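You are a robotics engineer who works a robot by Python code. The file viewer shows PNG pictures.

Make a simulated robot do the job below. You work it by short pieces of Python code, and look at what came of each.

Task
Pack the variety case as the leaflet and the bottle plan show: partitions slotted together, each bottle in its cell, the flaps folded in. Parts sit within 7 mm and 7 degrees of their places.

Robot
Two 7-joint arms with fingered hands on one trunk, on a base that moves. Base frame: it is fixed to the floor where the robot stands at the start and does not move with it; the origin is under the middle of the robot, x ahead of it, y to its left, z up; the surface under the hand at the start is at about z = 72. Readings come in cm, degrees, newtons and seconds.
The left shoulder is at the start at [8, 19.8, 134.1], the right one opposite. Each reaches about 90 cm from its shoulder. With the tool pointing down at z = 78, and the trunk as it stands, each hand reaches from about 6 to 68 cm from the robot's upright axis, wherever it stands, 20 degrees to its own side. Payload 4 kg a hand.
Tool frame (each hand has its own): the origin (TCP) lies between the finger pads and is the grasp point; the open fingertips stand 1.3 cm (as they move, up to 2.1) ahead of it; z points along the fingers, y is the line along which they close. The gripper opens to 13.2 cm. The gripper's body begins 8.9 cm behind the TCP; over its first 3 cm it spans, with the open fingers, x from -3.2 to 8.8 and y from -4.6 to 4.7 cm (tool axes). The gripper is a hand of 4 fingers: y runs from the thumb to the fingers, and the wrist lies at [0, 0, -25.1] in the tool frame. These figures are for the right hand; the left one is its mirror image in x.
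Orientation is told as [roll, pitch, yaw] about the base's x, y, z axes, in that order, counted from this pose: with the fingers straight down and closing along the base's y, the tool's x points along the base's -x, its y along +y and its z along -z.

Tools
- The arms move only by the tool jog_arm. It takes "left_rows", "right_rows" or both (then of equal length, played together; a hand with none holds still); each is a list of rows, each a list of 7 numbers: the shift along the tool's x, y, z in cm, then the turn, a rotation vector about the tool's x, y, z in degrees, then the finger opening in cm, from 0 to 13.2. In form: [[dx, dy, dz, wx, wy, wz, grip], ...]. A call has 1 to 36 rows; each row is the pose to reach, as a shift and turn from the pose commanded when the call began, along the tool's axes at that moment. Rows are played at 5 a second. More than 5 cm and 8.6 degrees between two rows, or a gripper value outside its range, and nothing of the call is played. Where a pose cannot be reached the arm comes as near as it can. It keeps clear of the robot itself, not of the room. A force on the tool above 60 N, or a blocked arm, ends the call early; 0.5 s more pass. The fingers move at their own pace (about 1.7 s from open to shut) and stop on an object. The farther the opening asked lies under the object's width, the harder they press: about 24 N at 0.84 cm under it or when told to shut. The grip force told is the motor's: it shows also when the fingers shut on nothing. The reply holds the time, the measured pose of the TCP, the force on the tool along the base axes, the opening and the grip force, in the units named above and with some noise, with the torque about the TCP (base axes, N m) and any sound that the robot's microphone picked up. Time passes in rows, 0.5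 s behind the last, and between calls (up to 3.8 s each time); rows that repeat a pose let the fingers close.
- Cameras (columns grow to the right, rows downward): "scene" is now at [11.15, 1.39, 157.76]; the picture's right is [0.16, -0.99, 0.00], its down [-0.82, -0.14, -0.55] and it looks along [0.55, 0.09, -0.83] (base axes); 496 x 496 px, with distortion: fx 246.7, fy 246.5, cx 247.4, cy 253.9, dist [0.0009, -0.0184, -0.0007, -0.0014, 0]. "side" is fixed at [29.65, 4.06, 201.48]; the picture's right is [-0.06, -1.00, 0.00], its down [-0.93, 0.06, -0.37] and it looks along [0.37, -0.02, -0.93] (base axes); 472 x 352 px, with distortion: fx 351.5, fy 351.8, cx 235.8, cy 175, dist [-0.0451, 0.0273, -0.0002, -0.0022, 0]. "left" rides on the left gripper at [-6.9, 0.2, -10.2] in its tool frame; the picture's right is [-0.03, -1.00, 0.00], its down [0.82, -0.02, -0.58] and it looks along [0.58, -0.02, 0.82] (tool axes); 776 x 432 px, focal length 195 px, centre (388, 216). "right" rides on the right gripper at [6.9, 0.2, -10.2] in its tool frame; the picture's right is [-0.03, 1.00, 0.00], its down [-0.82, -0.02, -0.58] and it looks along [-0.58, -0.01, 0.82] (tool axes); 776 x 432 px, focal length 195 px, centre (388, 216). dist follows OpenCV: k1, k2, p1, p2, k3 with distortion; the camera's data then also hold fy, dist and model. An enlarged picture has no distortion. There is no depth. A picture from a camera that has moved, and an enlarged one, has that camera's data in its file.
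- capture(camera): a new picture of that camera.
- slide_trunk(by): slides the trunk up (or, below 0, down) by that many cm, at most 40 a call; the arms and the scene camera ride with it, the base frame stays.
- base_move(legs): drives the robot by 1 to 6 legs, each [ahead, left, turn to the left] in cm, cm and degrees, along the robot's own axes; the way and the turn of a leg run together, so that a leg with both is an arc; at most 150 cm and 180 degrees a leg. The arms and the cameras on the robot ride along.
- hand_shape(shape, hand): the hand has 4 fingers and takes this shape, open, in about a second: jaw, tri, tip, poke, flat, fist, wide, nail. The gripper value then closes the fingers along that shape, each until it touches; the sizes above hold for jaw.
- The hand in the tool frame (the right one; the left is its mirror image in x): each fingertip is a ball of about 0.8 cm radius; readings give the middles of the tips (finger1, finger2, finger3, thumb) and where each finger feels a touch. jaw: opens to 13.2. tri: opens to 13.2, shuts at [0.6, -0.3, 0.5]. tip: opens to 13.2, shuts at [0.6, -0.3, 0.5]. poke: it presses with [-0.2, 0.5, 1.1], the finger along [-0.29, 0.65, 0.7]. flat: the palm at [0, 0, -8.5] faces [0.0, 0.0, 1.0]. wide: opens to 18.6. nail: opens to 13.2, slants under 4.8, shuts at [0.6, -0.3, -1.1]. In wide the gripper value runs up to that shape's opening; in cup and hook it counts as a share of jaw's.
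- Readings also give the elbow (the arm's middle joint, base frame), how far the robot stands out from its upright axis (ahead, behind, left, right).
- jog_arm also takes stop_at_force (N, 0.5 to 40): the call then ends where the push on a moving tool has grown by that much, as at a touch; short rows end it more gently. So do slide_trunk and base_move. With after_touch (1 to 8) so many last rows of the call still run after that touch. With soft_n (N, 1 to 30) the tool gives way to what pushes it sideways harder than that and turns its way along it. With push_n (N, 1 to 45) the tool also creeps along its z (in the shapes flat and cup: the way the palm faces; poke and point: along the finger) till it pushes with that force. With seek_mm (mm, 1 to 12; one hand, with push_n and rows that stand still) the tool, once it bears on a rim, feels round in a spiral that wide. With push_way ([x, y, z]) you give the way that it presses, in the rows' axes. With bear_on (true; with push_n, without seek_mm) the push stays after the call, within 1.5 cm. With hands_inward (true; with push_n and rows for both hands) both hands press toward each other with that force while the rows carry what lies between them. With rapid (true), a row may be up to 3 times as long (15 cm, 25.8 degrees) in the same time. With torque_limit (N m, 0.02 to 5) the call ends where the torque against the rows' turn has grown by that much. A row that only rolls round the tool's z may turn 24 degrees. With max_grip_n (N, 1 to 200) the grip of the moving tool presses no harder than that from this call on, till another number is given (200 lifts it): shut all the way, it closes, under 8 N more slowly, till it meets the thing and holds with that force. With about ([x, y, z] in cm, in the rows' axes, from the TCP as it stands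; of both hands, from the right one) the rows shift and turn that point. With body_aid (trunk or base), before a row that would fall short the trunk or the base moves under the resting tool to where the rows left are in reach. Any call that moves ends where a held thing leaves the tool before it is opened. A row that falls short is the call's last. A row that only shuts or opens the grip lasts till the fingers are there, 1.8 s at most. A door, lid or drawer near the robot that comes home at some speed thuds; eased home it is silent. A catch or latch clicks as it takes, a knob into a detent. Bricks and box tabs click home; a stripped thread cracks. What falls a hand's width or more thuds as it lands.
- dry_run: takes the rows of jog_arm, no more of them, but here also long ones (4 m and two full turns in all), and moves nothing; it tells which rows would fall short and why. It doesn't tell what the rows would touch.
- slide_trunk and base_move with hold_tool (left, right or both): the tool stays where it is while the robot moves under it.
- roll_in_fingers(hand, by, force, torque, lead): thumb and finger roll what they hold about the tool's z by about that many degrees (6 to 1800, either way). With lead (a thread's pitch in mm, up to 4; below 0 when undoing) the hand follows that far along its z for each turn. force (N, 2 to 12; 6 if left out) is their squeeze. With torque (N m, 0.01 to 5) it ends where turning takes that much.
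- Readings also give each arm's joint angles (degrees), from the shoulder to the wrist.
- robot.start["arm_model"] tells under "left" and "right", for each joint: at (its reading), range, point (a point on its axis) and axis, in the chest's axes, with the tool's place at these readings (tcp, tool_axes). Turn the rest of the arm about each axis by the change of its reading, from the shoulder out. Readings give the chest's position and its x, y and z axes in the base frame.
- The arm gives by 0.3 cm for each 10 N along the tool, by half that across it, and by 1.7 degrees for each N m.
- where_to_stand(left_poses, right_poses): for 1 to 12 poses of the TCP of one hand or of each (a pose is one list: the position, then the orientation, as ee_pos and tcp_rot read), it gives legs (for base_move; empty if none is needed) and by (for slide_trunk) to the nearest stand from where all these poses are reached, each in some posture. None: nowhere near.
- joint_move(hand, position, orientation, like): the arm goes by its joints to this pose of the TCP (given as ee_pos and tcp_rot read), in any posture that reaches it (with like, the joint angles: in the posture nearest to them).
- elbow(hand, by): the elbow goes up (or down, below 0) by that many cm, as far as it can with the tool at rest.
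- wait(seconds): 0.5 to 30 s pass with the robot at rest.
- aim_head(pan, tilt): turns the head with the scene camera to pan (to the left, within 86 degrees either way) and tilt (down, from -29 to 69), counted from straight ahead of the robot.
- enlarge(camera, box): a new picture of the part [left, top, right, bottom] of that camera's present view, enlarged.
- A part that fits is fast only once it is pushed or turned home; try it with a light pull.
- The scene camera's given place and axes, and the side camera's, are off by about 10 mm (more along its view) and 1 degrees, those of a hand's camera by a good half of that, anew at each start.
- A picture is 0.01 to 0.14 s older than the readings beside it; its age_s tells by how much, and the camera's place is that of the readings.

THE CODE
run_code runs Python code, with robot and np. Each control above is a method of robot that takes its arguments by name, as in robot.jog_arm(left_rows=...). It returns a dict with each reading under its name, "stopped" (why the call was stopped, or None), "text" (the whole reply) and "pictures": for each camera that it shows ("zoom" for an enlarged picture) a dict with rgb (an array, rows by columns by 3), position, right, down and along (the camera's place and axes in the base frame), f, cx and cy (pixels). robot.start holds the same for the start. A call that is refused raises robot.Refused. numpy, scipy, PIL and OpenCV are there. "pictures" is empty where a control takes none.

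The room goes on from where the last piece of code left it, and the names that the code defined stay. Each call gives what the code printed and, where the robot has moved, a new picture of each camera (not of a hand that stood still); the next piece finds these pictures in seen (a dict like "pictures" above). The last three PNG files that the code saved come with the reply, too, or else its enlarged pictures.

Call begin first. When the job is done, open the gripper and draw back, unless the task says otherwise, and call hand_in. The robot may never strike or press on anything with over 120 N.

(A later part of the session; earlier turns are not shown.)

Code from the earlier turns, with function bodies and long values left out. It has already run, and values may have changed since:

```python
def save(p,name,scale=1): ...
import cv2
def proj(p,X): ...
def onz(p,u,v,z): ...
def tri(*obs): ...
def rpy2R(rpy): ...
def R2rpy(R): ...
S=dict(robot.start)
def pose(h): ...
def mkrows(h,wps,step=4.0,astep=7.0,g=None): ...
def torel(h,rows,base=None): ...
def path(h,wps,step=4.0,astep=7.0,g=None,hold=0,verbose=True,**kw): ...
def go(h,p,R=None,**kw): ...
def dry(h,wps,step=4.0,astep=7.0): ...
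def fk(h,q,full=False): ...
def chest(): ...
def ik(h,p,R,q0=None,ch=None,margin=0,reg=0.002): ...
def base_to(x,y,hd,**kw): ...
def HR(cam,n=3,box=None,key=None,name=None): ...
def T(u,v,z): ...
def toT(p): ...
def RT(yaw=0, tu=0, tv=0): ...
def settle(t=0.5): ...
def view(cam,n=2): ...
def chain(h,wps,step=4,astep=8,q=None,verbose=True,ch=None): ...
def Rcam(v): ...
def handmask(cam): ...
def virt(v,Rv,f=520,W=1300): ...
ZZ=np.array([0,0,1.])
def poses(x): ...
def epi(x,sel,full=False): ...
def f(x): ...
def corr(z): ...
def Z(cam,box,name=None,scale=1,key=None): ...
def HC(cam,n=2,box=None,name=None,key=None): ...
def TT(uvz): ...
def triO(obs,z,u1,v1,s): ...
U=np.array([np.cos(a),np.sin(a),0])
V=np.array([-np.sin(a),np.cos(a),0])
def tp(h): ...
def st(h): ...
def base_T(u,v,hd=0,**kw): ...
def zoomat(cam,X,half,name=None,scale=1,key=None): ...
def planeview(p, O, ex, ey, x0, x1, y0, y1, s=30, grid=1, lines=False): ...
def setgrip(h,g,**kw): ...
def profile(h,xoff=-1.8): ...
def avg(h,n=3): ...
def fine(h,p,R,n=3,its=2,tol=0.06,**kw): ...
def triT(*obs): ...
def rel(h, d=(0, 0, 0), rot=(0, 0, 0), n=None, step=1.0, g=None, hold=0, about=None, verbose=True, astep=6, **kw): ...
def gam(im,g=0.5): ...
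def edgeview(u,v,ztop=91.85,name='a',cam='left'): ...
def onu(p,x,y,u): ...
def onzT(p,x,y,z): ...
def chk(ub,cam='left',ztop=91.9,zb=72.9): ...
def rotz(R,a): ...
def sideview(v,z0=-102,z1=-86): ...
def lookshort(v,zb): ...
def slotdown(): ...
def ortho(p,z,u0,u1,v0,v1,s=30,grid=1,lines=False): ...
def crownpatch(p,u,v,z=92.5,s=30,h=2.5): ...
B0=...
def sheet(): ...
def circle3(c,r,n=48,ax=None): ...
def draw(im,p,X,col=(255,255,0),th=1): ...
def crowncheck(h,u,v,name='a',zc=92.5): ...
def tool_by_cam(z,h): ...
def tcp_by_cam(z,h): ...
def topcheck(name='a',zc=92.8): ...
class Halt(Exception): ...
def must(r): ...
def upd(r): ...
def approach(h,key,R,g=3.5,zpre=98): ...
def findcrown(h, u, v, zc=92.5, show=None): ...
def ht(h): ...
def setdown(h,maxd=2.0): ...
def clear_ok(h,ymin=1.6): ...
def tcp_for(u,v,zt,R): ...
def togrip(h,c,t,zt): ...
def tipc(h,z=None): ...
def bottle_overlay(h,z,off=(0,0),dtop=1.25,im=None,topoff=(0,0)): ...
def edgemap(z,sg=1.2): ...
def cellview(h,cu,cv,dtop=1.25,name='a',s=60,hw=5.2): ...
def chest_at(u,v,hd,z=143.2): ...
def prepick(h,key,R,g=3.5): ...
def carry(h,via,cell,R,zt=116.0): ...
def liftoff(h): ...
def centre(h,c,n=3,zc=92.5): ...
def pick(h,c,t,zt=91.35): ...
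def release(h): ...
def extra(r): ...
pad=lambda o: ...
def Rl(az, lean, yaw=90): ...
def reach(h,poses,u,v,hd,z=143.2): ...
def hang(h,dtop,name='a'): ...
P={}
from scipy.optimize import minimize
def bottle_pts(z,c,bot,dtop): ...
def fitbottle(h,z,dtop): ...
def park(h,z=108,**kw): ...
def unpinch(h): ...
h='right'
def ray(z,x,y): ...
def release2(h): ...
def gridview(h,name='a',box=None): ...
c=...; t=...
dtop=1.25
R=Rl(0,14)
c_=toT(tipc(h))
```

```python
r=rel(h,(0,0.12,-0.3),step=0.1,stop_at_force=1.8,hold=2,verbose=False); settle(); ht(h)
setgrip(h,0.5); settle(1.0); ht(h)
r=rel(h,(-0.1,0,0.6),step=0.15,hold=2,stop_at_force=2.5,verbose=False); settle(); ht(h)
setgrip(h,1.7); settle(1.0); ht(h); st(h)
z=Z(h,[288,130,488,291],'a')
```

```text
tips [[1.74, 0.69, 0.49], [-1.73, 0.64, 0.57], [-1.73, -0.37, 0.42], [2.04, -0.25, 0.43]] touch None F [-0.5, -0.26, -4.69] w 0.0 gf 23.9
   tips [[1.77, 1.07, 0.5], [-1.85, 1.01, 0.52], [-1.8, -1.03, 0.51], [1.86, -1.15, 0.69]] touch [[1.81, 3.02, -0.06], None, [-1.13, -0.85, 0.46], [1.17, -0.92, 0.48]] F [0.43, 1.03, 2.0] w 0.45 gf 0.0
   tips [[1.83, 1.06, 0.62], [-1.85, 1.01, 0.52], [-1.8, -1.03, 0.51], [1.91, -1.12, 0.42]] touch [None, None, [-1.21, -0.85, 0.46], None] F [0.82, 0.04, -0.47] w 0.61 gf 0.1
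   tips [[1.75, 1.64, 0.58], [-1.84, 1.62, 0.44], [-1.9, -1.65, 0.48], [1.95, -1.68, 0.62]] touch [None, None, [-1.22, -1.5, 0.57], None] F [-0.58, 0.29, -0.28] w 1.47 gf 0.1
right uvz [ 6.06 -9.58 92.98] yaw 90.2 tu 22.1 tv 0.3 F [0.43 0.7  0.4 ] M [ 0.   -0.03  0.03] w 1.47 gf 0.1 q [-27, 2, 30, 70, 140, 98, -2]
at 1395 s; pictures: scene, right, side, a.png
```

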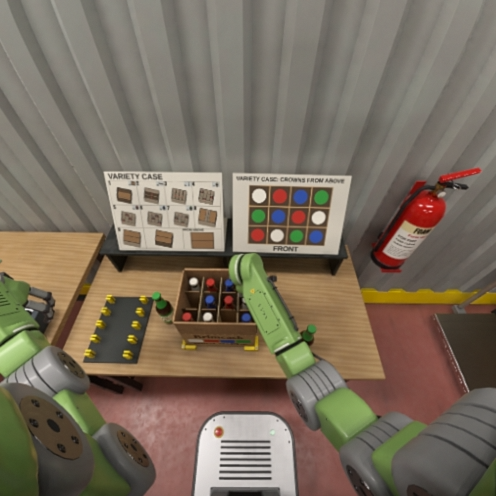

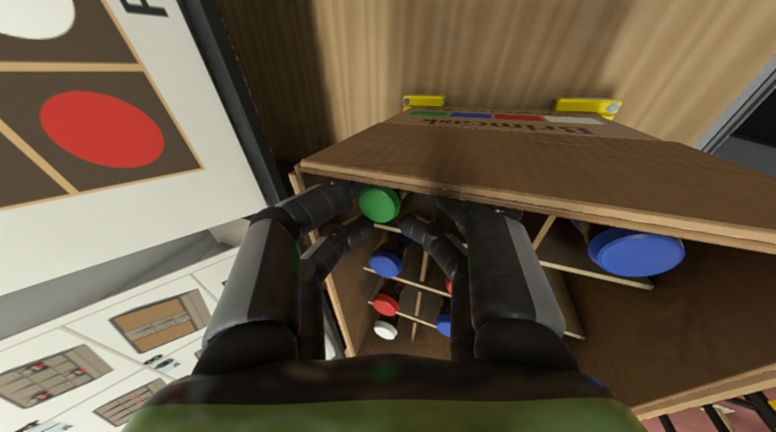

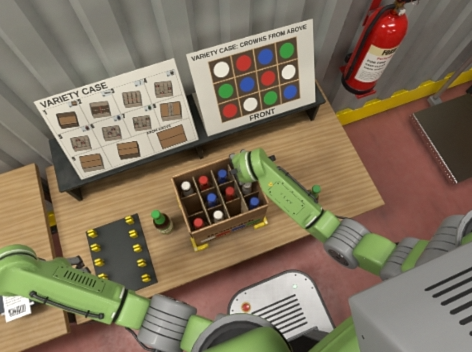

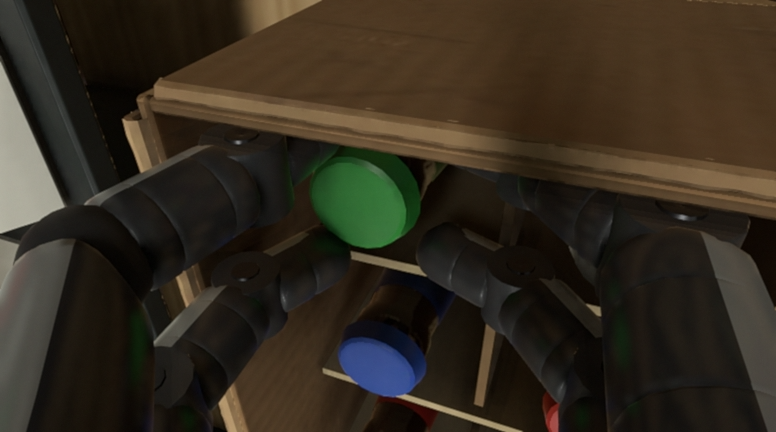

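```python
must(rel(h,(0,0,1.4),step=0.2,stop_at_force=2.5,hold=1,verbose=False)); settle(); ht(h)
if S[h+'_mean force'][2]<-1.5: raise Halt('weight')
must(rel(h,(-2,1,10),step=0.8,stop_at_force=3,hold=1))
must(go(h,T(4,-12,105),RT(120),g=3.5))
must(base_T(-63,-3))
R=RT(180); u,v=B0['G3']
ps=[(tcp_for(u,v,103,R),R),(tcp_for(u,v,91.3,R),R),(tcp_for(u,v,116,R),R),(tcp_for(-6.1,-3.3,116,R),R),(tcp_for(-6.1,-3.3,91.7,R),R)]
d=dry(h,ps); print(d)
if d.startswith('every'):
    must(path(h,ps[:1])); c,t=prepick(h,'G3',R)
```

```text
tips [[1.75, 1.64, 0.58], [-1.84, 1.62, 0.44], [-1.9, -1.65, 0.48], [1.95, -1.68, 0.62]] touch None F [0.14, -0.61, 0.08] w 1.45 gf 0.0
right uvz [  4.07  -8.62 104.56] yaw 90.3 tu 22.1 tv 0.2 F [-0.36 -0.83 -0.6 ] M [-0.01 -0.02  0.03] w 1.47 gf 0.2 q [-30, -3, 45, 76, 127, 122, -16] 
right uvz [  3.84 -12.04 104.9 ] yaw 119.8 tu -0.4 tv 0.0 F [-0.19  0.06  0.3 ] M [0.   0.   0.03] w 3.23 gf 0.1 q [-21, 8, 57, 47, 123, 145, -66] 
base [6.62, -14.43, 18.0] chest [6.53, -14.31, 143.39] None
  base in T [-62.35  -2.65 143.33] None
every row is in reach
right fingertips at the last pose, as now bent (base frame): [[63.2, 0.1, 91.8], [59.7, -1.0, 91.8], [58.2, 3.8, 91.9], [61.8, 4.9, 91.8]]
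right uvz [ -9.44 -30.3  103.66] yaw -180.0 tu -0.3 tv 0.2 F [ 0.05 -0.85  0.2 ] M [-0.   -0.01  0.02] w 3.23 gf 0.1 q [10, -6, 76, 36, 131, 134, -150] 
right uvz [ -9.59 -30.39  95.31] yaw -180.0 tu -0.3 tv -0.0 F [-0.19 -0.26 -0.9 ] M [ 0.04 -0.02  0.02] w 3.23 gf 0.0 q [11, -4, 62, 39, 140, 119, -141] 
crown [ -9.42 -30.6 ] tcp by cam [ -9.51 -30.51  95.18]
at 1412 s; pictures: scene, right, left, side, b.png
```

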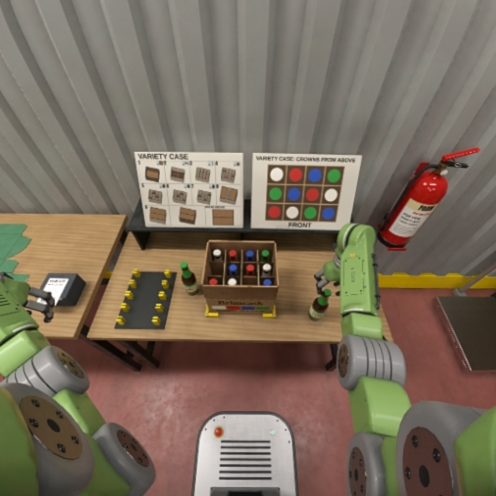

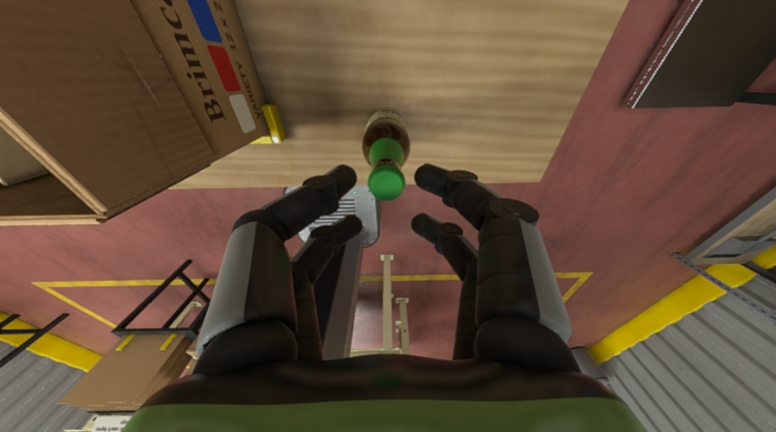

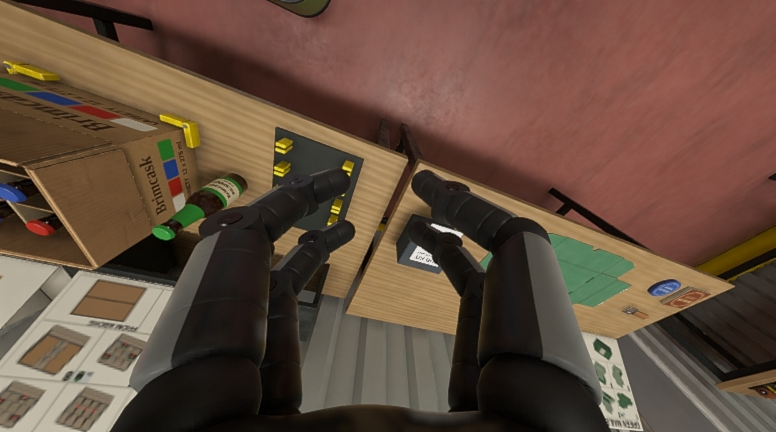

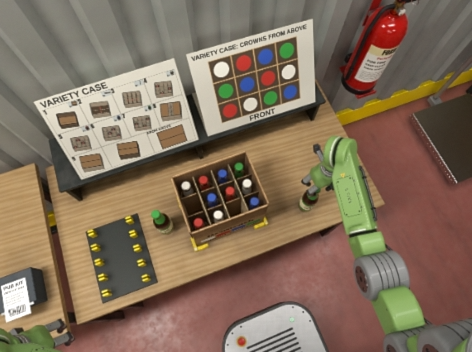

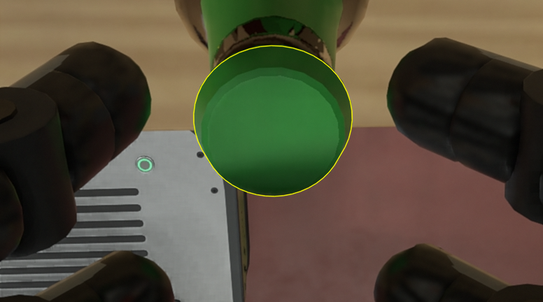

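```python
dtop=pick(h,c,t); print('dtop',dtop); dtop=1.15
carry(h,[(-6,-18)],(-6.1,-3.35),R)
b=cellview(h,-6.1,-3.35,dtop)
z=Z(h,[270,60,500,190],key='w'); save(gam(ortho('w',95.85,-11,-3,-12,5,40,1),0.7),'b.png')
```

```text
right uvz [ -9.35 -30.57  92.01] yaw -179.9 tu -0.3 tv -0.0 F [-0.37 -0.51  0.  ] M [-0.   -0.01  0.02] w 3.23 gf 0.0 q [11, -2, 56, 39, 143, 113, -137] 
crown [ -9.44 -30.36] tcp by cam [ -9.47 -30.29  91.95]
  off [ 0.03 -0.07]
   tips [[1.79, 0.67, 0.47], [-1.87, 0.36, 0.45], [-1.77, -0.54, 0.26], [1.86, -0.43, 0.53]] touch None F [-0.04, -0.15, -0.01] w 0.02 gf 23.6
   tips [[1.79, 0.67, 0.47], [-1.87, 0.36, 0.45], [-1.77, -0.54, 0.26], [1.86, -0.43, 0.53]] touch None F [0.06, -0.06, -4.14] w 0.02 gf 24.4
dtop 1.01999314612371
right uvz [ -6.19  -3.19 116.35] yaw -180.0 tu 0.0 tv -0.2 F [-0.5  -0.58 -5.2 ] M [-0.03 -0.01  0.  ] w 0.02 gf 23.9 q [-21, 21, 75, 18, 118, 150, -130] 
tips [ -6.02  -3.38 115.92] FOOT [-6.15 -3.16 97.07] F [0.01, 0.13, -4.16]
at 1429 s; pictures: scene, right, side, c.png, a.png, b.png
```

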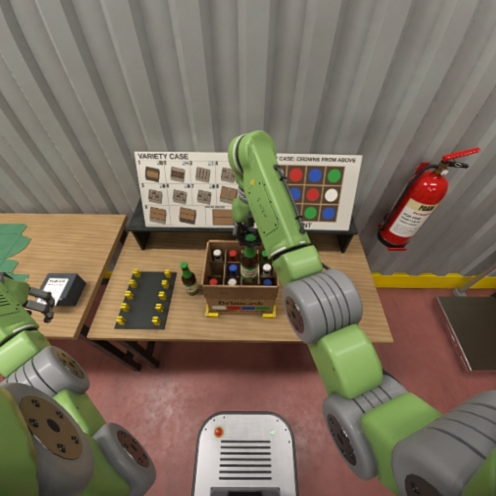

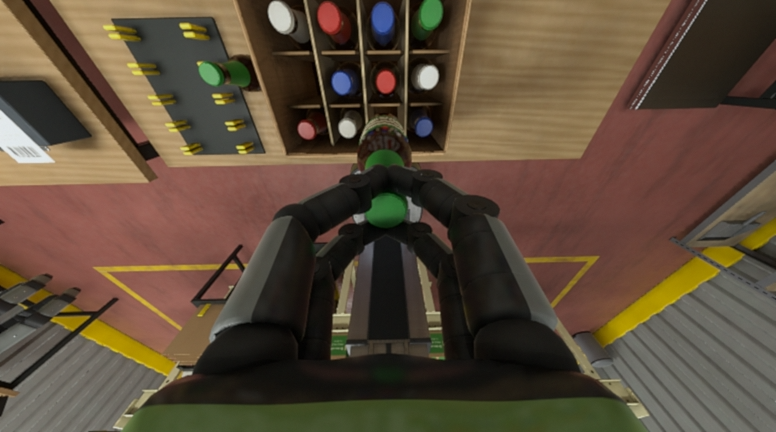

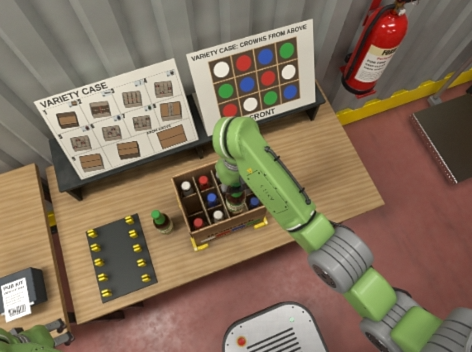

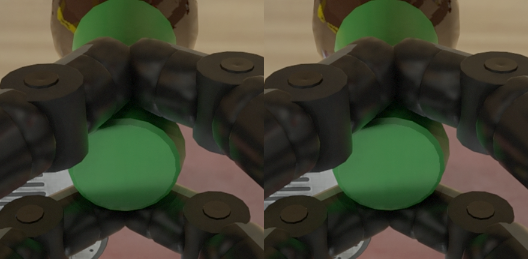

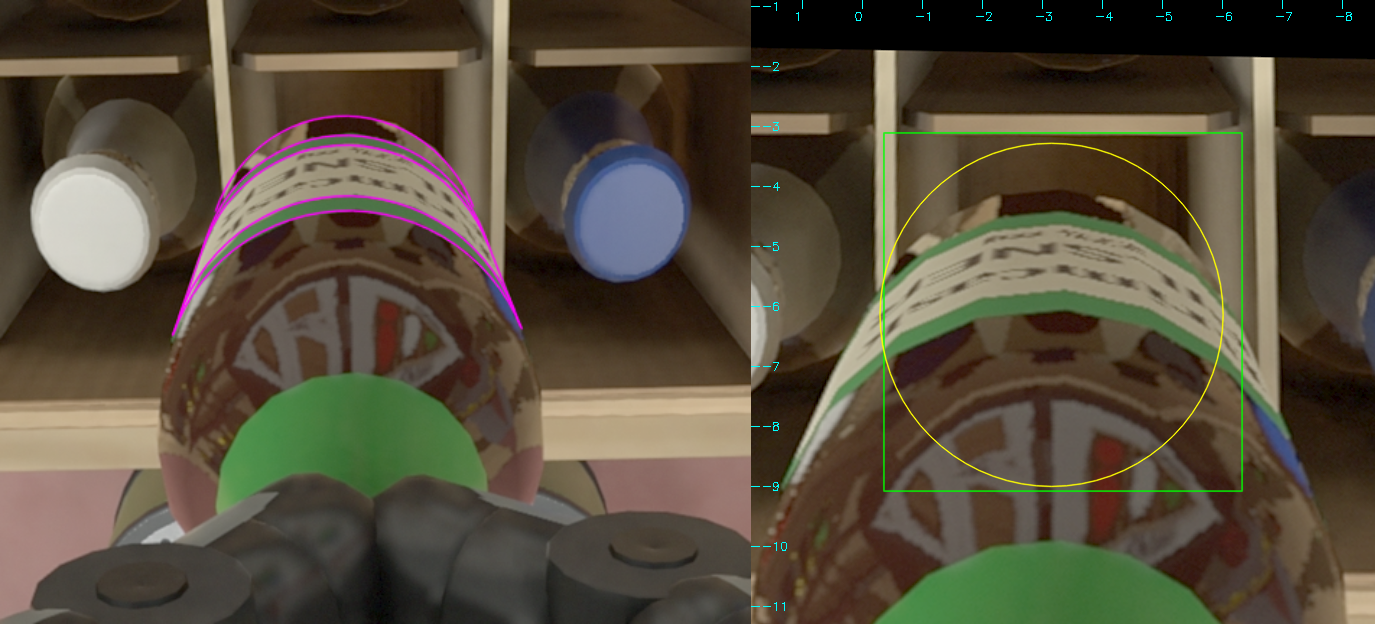

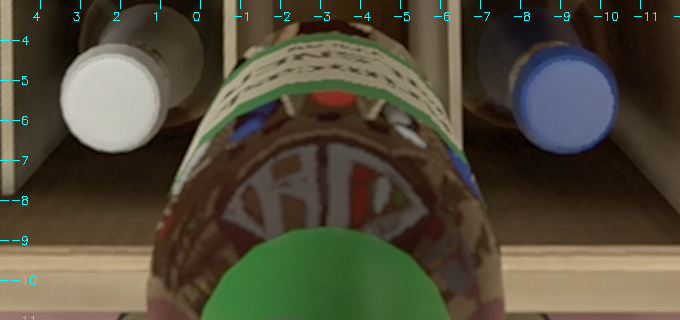

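```python
must(rel(h,(0.03,-0.4,0),hold=2,verbose=False)); settle()
must(rel(h,(0,0,-7),step=0.3,stop_at_force=2,verbose=False)); settle(); print(S[h+'_mean force'])
c_=toT(tipc(h))
must(rel(h,(0,0.2,92.9-c_[2]),step=0.7,stop_at_force=2.5)); settle()
setdown(h)
release2(h)
z=Z(h,[288,60,488,221],'a')
```

```text
[0.28, -0.25, -4.1]
right uvz [-5.96 -3.47 93.37] yaw -180.0 tu 0.0 tv -0.2 F [ 0.27  0.86 -4.3 ] M [ 0.01 -0.01 -0.01] w 0.02 gf 24.3 q [-21, 18, 39, 35, 143, 112, -105] 
   >> right joints allow a turn about the tool's z of: [280.0, -70.0] | stopped in row 12 (right hand): the force on the tool changed by as much as was asked; the commanded pose now lies on the row's line, as far along as the tool got
right uvz [-5.91 -3.44 92.47] yaw -180.0 tu 0.0 tv -0.2 F [-0.75  0.97 -1.7 ] M [-0.01  0.    0.  ] w 0.02 gf 23.9 q [-21, 19, 37, 35, 144, 110, -104] 
   tips [[1.79, 0.67, 0.47], [-1.87, 0.36, 0.45], [-1.77, -0.54, 0.26], [1.86, -0.43, 0.53]] touch None F [-0.54, -0.19, -1.13] w 0.02 gf 23.9
   tips [[1.79, 0.67, 0.47], [-1.87, 0.36, 0.45], [-1.77, -0.54, 0.26], [1.86, -0.43, 0.53]] touch None F [0.1, -0.26, -4.32] w 0.02 gf 24.4
   tips [[1.79, 1.19, 0.51], [-1.83, 1.08, 0.51], [-1.78, -1.05, 0.49], [1.77, -1.16, 0.56]] touch None F [-0.11, -0.21, 0.18] w 0.48 gf 0.0
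   tips [[1.76, 1.42, 0.56], [-1.86, 1.55, 0.48], [-1.75, -1.36, 0.44], [1.86, -1.46, 0.67]] touch None F [0.24, 0.18, -0.22] w 1.22 gf 0.1
   tips [[1.86, 1.83, 0.51], [-1.77, 1.92, 0.51], [-1.81, -1.8, 0.48], [1.77, -1.8, 0.57]] touch None F [-0.43, -0.13, 0.06] w 1.97 gf 0.0
   tips [[1.79, 2.07, 0.53], [-1.75, 2.06, 0.61], [-1.8, -2.08, 0.52], [1.86, -2.1, 0.62]] touch None F [0.12, -0.15, -0.07] w 2.51 gf 0.0
right uvz [ -6.13  -3.59 100.65] yaw -180.0 tu 0.1 tv -0.2 F [-0.16 -0.16 -0.3 ] M [-0.01 -0.02 -0.01] w 2.51 gf 0.1 q [-21, 15, 51, 36, 135, 126, -113]
at 1464 s; pictures: scene, right, side, a.png
```

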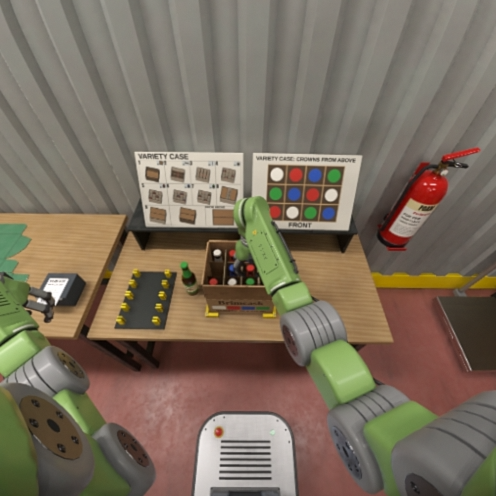

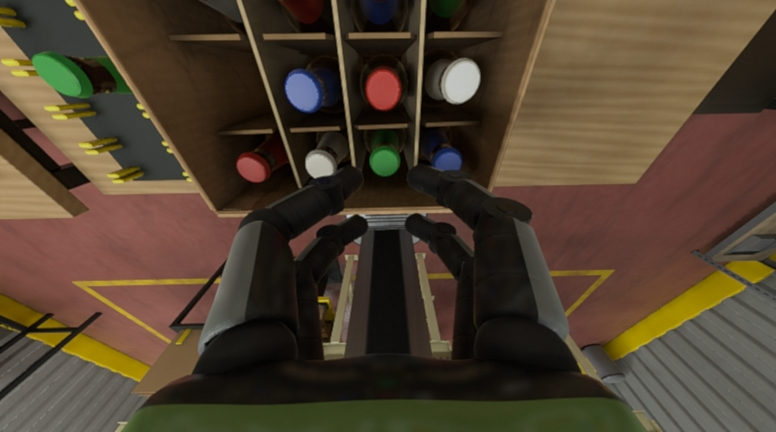

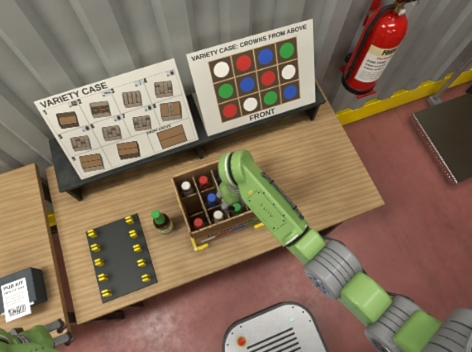

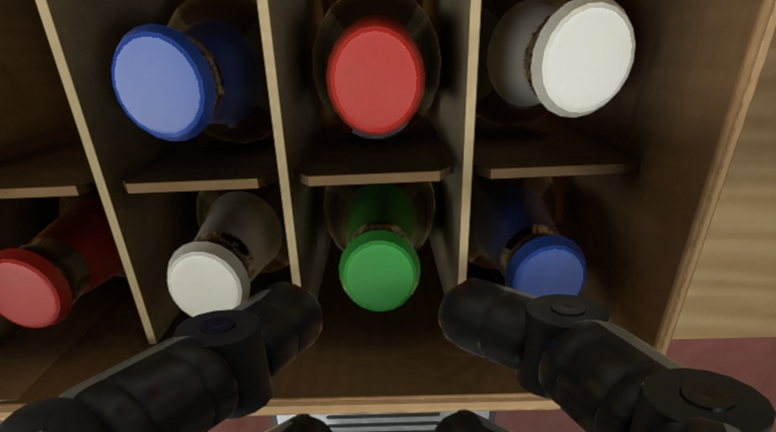

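```python
must(go(h,T(-8,-3,105),RT(130),g=3.5,verbose=False))
must(base_T(-52,10))
R=RT(90); u,v=B0['G1']
ps=[(tcp_for(u,v,103,R),R),(tcp_for(u,v,91.3,R),R),(tcp_for(u,v,116,R),R),(tcp_for(0.2,9.3,116,R),R),(tcp_for(0.2,9.3,91.7,R),R)]
d=dry(h,ps); print(d)
if d.startswith('every'):
    must(path(h,ps[:1])); c,t=prepick(h,'G1',R)
```

```text
base [13.05, 0.04, 18.1] chest [13.43, 0.84, 143.31] None
  base in T [-51.9    9.64 143.26] None
every row is in reach
right fingertips at the last pose, as now bent (base frame): [[61.2, 13.4, 91.9], [60.1, 16.8, 91.8], [65.1, 18.4, 91.9], [66.1, 14.9, 91.8]]
right uvz [  1.22  21.47 103.75] yaw 90.0 tu 0.0 tv 0.0 F [-0.85 -0.05  0.3 ] M [ 0.01  0.01 -0.02] w 3.37 gf 0.0 q [-34, 29, 32, 46, 129, 136, -16] 
right uvz [ 1.27 21.4  95.41] yaw 90.1 tu 0.0 tv 0.0 F [ 0.23 -0.6  -0.2 ] M [-0.   -0.01 -0.01] w 3.37 gf 0.1 q [-34, 32, 18, 46, 140, 118, -5] 
crown [ 1.3  21.36] tcp by cam [ 1.42 21.29 95.47]
at 1473 s; pictures: scene, right, left, side, b.png
```

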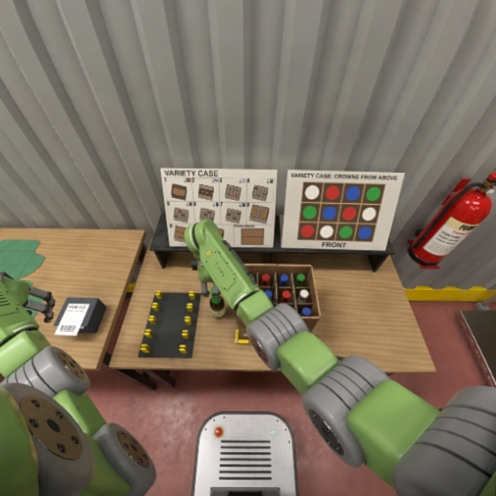

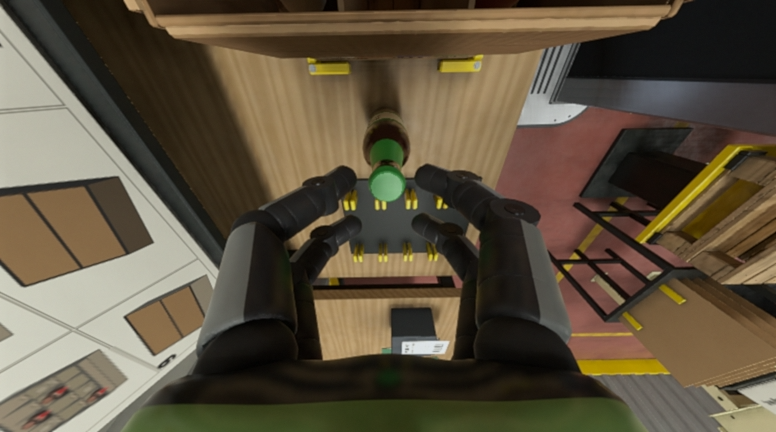

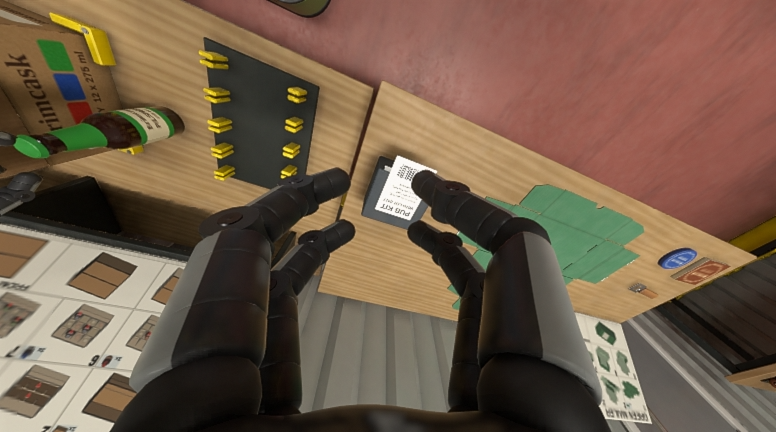

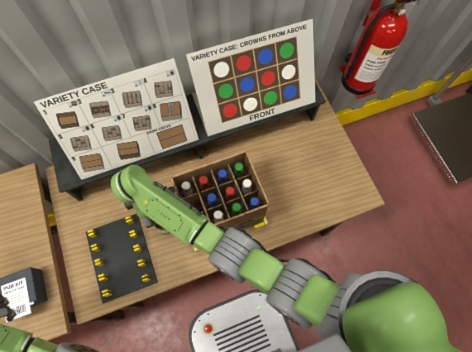

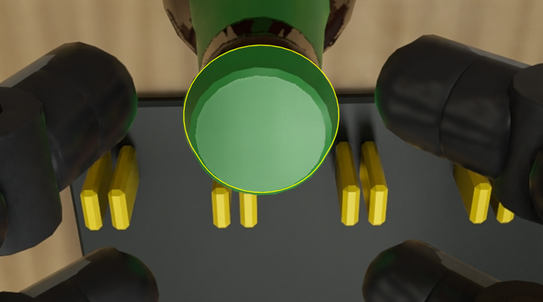

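```python
dtop=pick(h,c,t); print('dtop',dtop); dtop=1.15
carry(h,[],(0.15,9.25),R)
b=cellview(h,0.15,9.25,dtop)
z=Z(h,[270,60,500,190],key='w'); save(gam(ortho('w',95.85,-8,8,5,14,40,1),0.7),'b.png')
```

```text
right uvz [ 1.25 21.65 91.65] yaw 90.0 tu 0.0 tv 0.0 F [-0.26  0.5  -0.6 ] M [-0.01  0.03  0.01] w 3.37 gf 0.0 q [-35, 35, 12, 43, 145, 109, 0] 
crown [ 1.2  21.36] tcp by cam [ 1.2  21.59 91.69]
  off [ 0.   -0.23]
crown [ 1.34 21.32] tcp by cam [ 1.37 21.3  91.62]
  off [-0.03  0.02]
   tips [[1.78, 0.58, 0.42], [-1.83, 0.39, 0.41], [-1.81, -0.55, 0.32], [1.97, -0.34, 0.42]] touch None F [-0.08, -0.05, -0.08] w 0.01 gf 16.8
   tips [[1.78, 0.58, 0.42], [-1.82, 0.3, 0.44], [-1.81, -0.55, 0.32], [1.92, -0.36, 0.41]] touch None F [-0.05, -0.05, -4.54] w 0.01 gf 24.0
dtop 1.3100000000000023
right uvz [ -0.06   9.3  116.6 ] yaw 90.1 tu 0.0 tv 0.0 F [ 0.23  1.4  -1.  ] M [ 0.01  0.01 -0.01] w 0.01 gf 24.1 q [-23, 7, 89, 19, 115, 153, -41] 
tips [  0.38   9.08 115.96] FOOT [ 0.22  8.14 97.11] F [0.22, 0.12, -0.01]
at 1495 s; pictures: scene, right, side, c.png, a.png, b.png
```

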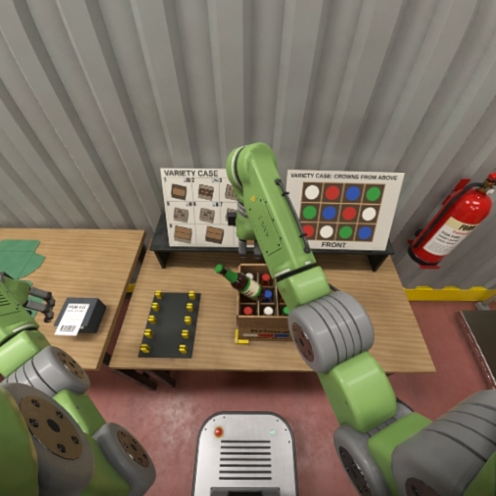

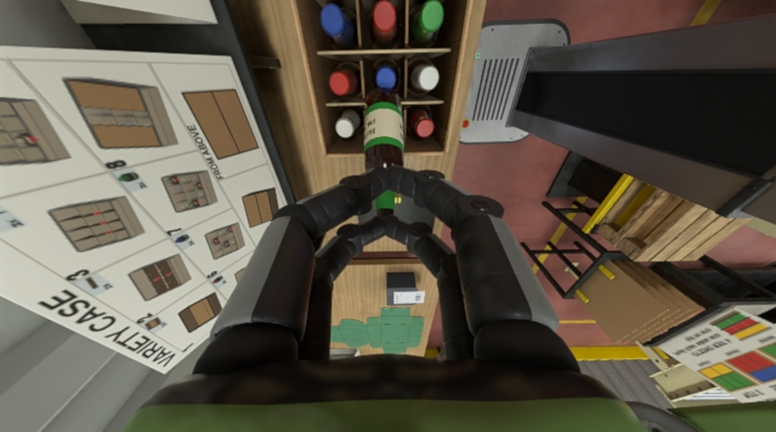

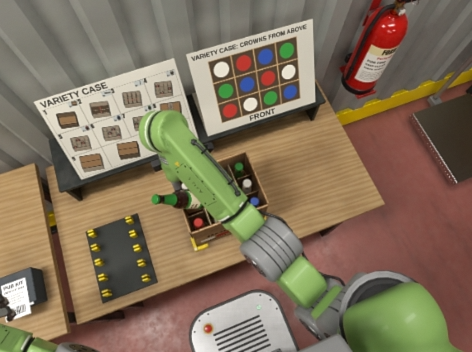

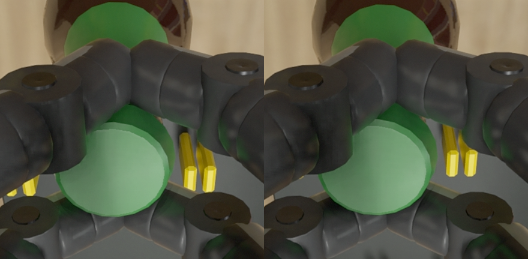

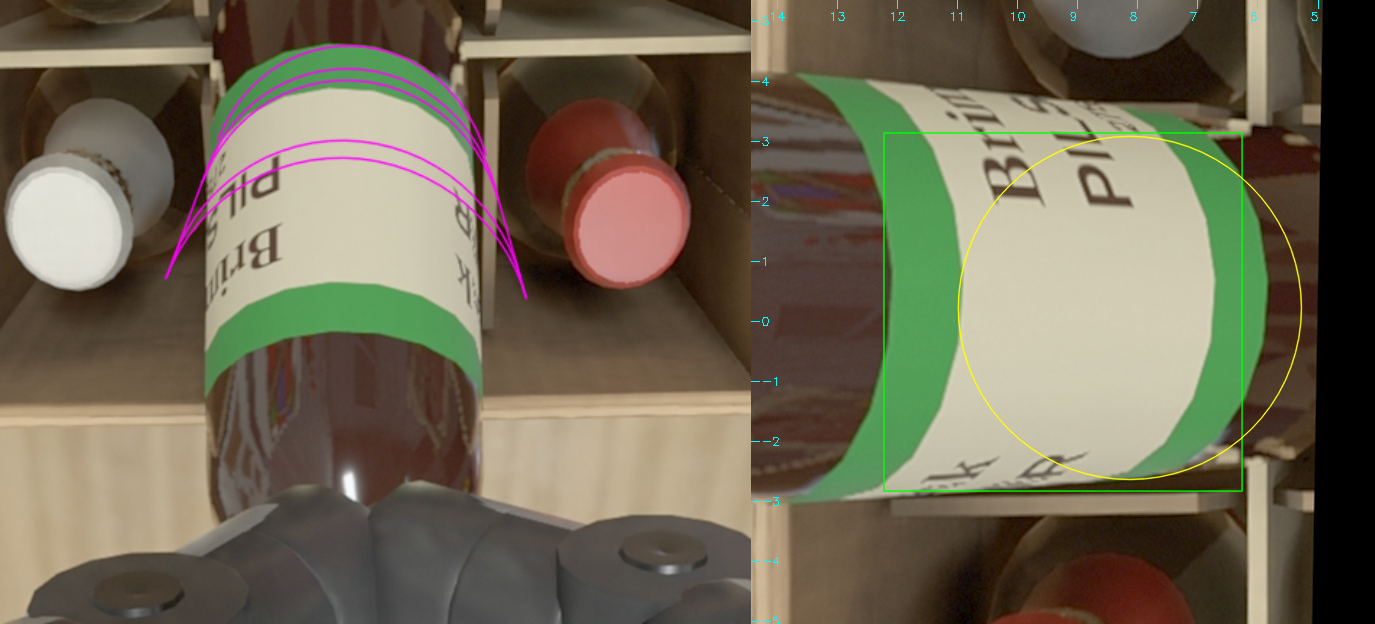

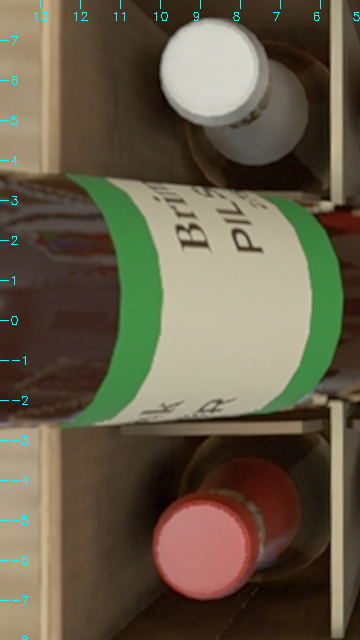

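```python
r=settle(1.0); print([l for l in r['text'].split('\n') if 'sound' in l or 'touch' in l]); ht(h)
a=zoomat('scene',T(0,11,97),36,key='s1',scale=1.5); b_=Z('left',[0,0,200,200],key='l1'); c_=Z('right',[290,60,480,230],key='r1'); d_=zoomat('side',T(0,11,97),50,key='sd',scale=1.5)
save(gam(a['rgb'],0.7),'a.png'); save(gam(b_['rgb'],0.7),'b.png'); save(gam(d_['rgb'],0.7),'c.png')
```

```text
[]
   tips [[1.78, 0.58, 0.42], [-1.78, 0.2, 0.36], [-1.81, -0.55, 0.32], [1.78, -0.28, 0.41]] touch None F [0.16, -0.04, 0.24] w 0.01 gf 24.4
at 1496 s; pictures: scene, side, a.png, b.png, c.png
```

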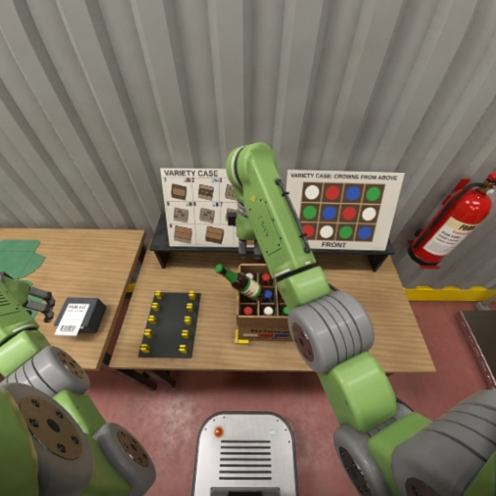

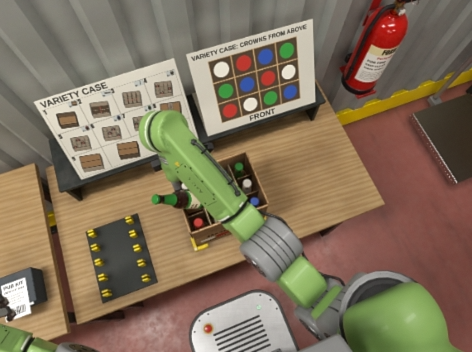

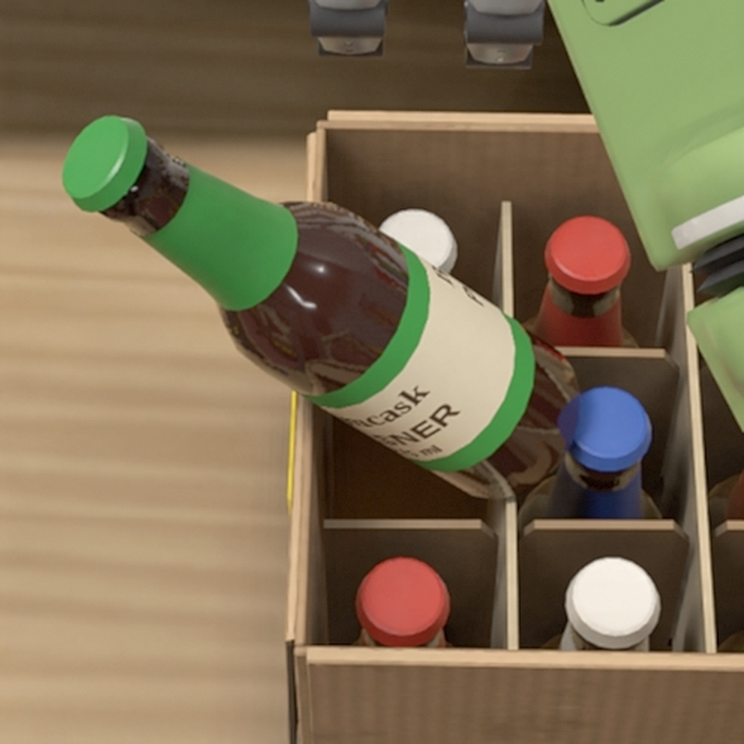

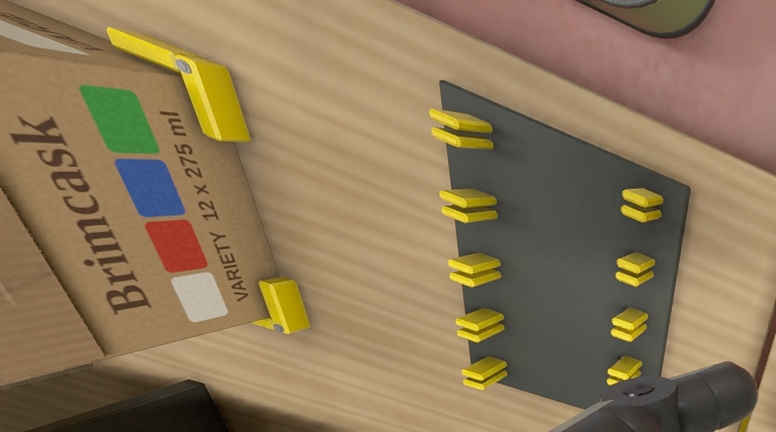

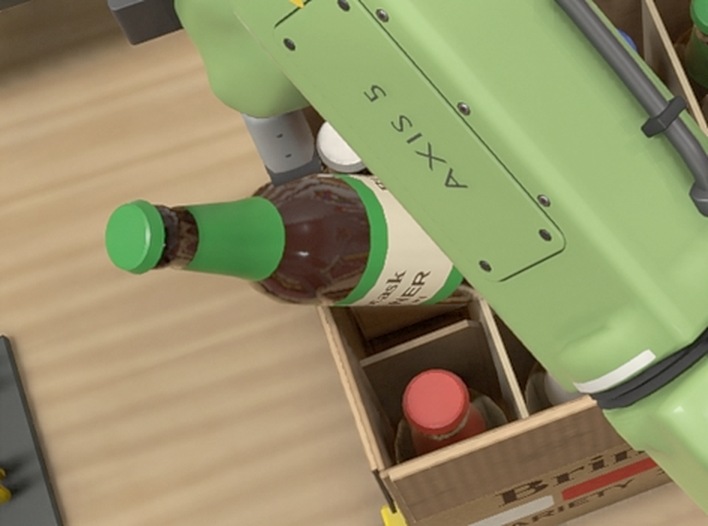

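```python
must(go('right',T(-2,-22,110),RT(90),g=3.5,step=2))
settle()
a=zoomat('scene',T(0,12,98),36,key='s1',scale=1.5); d_=zoomat('side',T(0,12,98),50,key='sd',scale=1.5); c_=zoomat('right',T(0,12,98),110,key='r1')
save(gam(a['rgb'],0.7),'a.png'); save(gam(d_['rgb'],0.7),'b.png'); save(gam(c_['rgb'],0.7),'c.png')
```

```text
right uvz [ -2.17 -22.1  109.79] yaw 89.6 tu 0.2 tv -0.0 F [0.27 0.54 0.9 ] M [ 0.    0.01 -0.01] w 3.58 gf 0.1 q [16, -12, 91, 34, 119, 149, -77]
at 1501 s; pictures: scene, right, side, a.png, b.png, c.png
```

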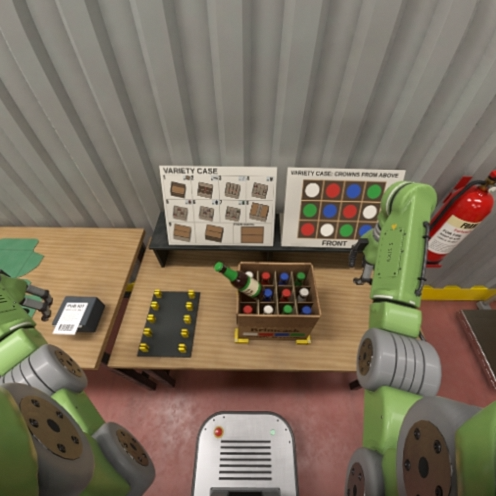

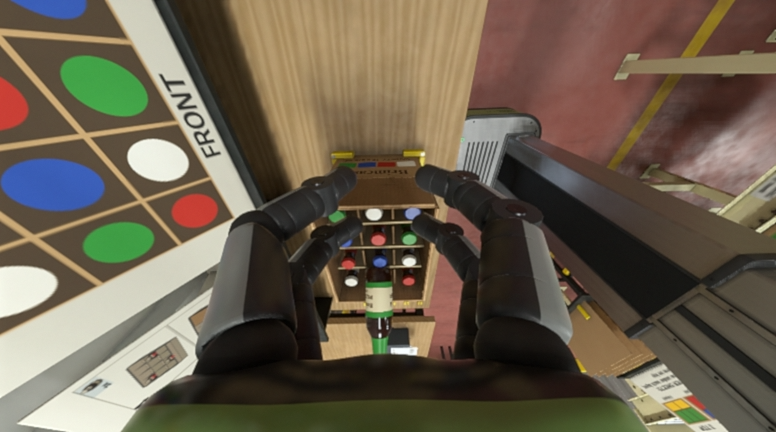

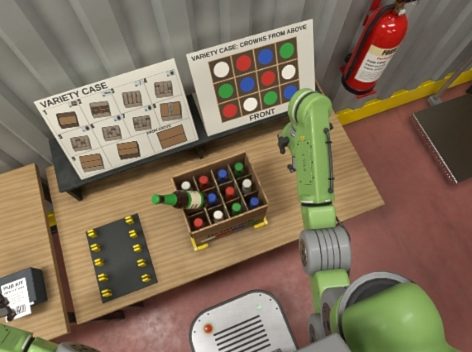

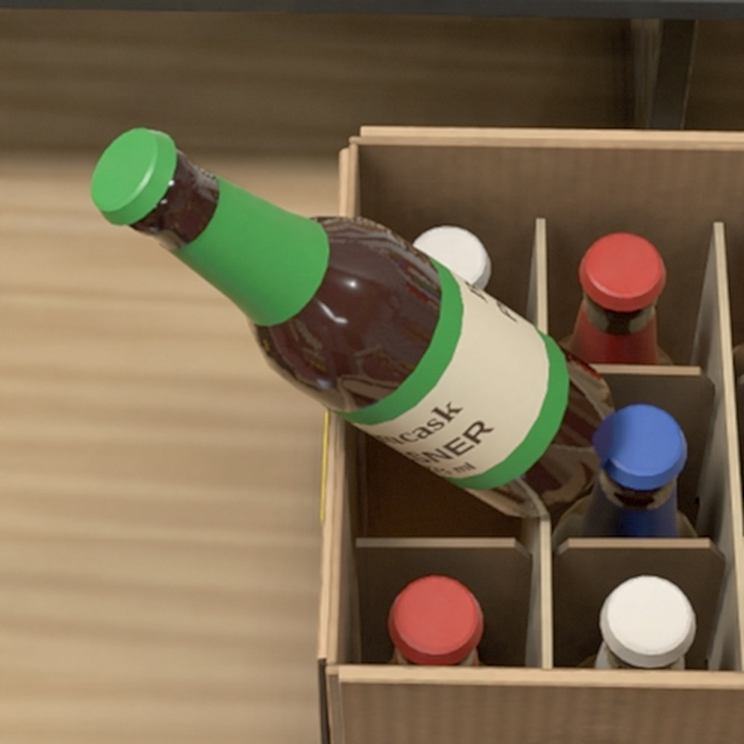

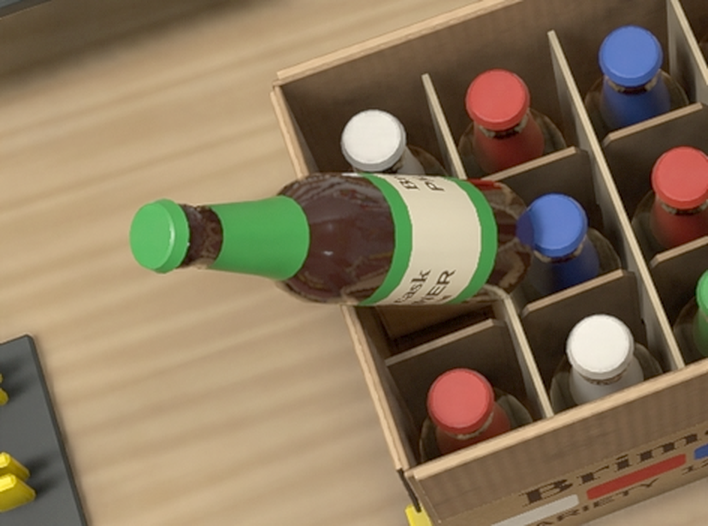

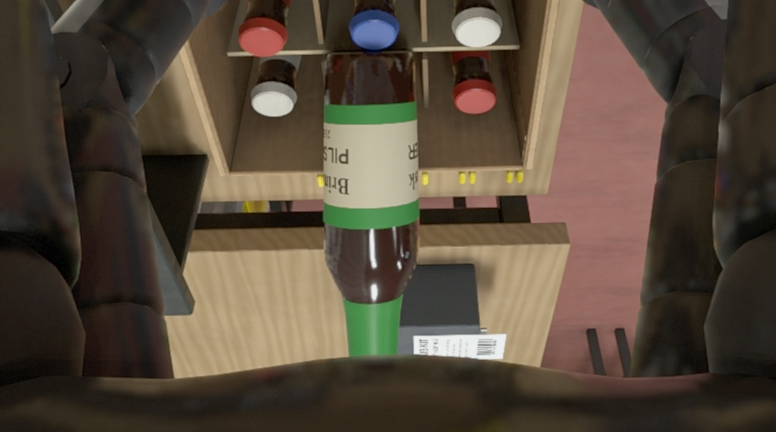

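```python
def axis_of(x): 
    a=np.radians(x[3]); b=np.radians(x[4]); return (np.sin(a)*V+np.cos(a)*ZZ)*np.cos(b)+np.sin(b)*U
def segs_of(z,x,crown=True):
    bot=T(*x[:3]); ax=axis_of(x); o=z['position']; d=o-bot; d-=ax*(d@ax); D=np.linalg.norm(d); e1=d/D; e2=np.cross(ax,e1); r=2.85; am=np.arccos(min(1,r/D))*0.9; segs=[]
    for hh in (2.5,3.55,8.0,9.05):
        t=np.linspace(-am,am,24); segs.append(bot+ax*hh+r*(np.cos(t)[:,None]*e1+np.sin(t)[:,None]*e2))
    am/=0.9
    for sg in (-1,1):
        hh=np.linspace(2.5,10,24); segs.append(bot+hh[:,None]*ax+r*(np.cos(am)*e1+sg*np.sin(am)*e2))
    if crown:
        t=np.linspace(-np.pi/2,np.pi/2,20); segs.append(bot+ax*19.3+1.48*(np.cos(t)[:,None]*e1+np.sin(t)[:,None]*e2))
        t=np.linspace(np.pi/2,3*np.pi/2,20); segs.append(bot+ax*19.9+1.38*(np.cos(t)[:,None]*e1+np.sin(t)[:,None]*e2))
    return segs
def fitpose(keys,x0,blurs=(6,3,1.2),nocrown=()):
    x=np.array(x0,float)
    for bl in blurs:
        G={}
        for k in keys:
            g=cv2.GaussianBlur(P[k]['rgb'].astype(np.float32),(0,0),bl); G[k]=(cv2.Sobel(g,cv2.CV_32F,1,0),cv2.Sobel(g,cv2.CV_32F,0,1))
        def sc(x):
            s=0
            for k in keys:
                gx,gy=G[k]
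                for sg in segs_of(P[k],x,k not in nocrown):
                    px=proj(P[k],sg).astype(np.float32); t=np.gradient(px,axis=0); n=np.stack([-t[:,1],t[:,0]],1); n/=np.linalg.norm(n,axis=1,keepdims=True)
                    a=cv2.remap(gx,px[:,0:1].copy(),px[:,1:2].copy(),cv2.INTER_LINEAR)[:,0]; b=cv2.remap(gy,px[:,0:1].copy(),px[:,1:2].copy(),cv2.INTER_LINEAR)[:,0]
                    s+=np.minimum(np.linalg.norm(a*n[:,0:1]+b*n[:,1:2],axis=1),200/bl).mean()
            return -s
        sim=np.vstack([x,x+np.diag([0.3,0.3,0.3,2,2])]); x=minimize(sc,x,method='Nelder-Mead',options=dict(initial_simplex=sim,xatol=0.005,fatol=0.05,maxfev=700)).x
    return x
def showpose(keys,x,name='a',hh=430):
    ims=[]
    for k in keys:
        im=gam(P[k]['rgb'],0.7).copy()
        for sg in segs_of(P[k],x): draw(im,P[k],sg,(255,0,255))
        ims.append(cv2.resize(im,(int(im.shape[1]*hh/im.shape[0]),hh),interpolation=cv2.INTER_AREA))
    save(np.hstack(ims),name+'.png')
def lsq_init():
    top=P['s1']; 
    from scipy.optimize import least_squares
    def f(x):
        ax=axis_of(x); c=T(*x[:3])+20*ax
        e=np.r_[proj(P['s1'],c[None])[0]-[125,173],proj(P['sd'],c[None])[0]-[150,236]]
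        for k,hh,pt in (('r1',2.5,(371,105)),('r1',9.05,(371,228)),('s1',9.05,(420,365)),('s1',2.5,(548,440))):
            bot=T(*x[:3]); d=P[k]['position']-bot; d-=ax*(d@ax); d/=np.linalg.norm(d); e=np.r_[e,proj(P[k],(bot+hh*ax+2.85*d)[None])[0]-pt]
        return e
    s=least_squares(f,[0.3,6.3,92,46,0]); print(s.x.round(2),s.fun.round(0)); return s.x
xb=fitpose(['s1','sd','r1'],lsq_init(),blurs=(3,1.2),nocrown=('r1',)); print(xb.round(2),'crown top',toT(T(*xb[:3])+20*axis_of(xb)))
showpose(['s1','sd','r1'],xb)
```

```text
[ 0.5   6.15 92.14 37.98 -0.84] [-2. -1.  2.  1. -1. -1.  2. -0.  1. -3. -0.  2.]
[ 0.44  5.99 92.26 38.79 -0.19] crown top [  0.38  18.52 107.84]
at 1501 s; pictures: a.png
```

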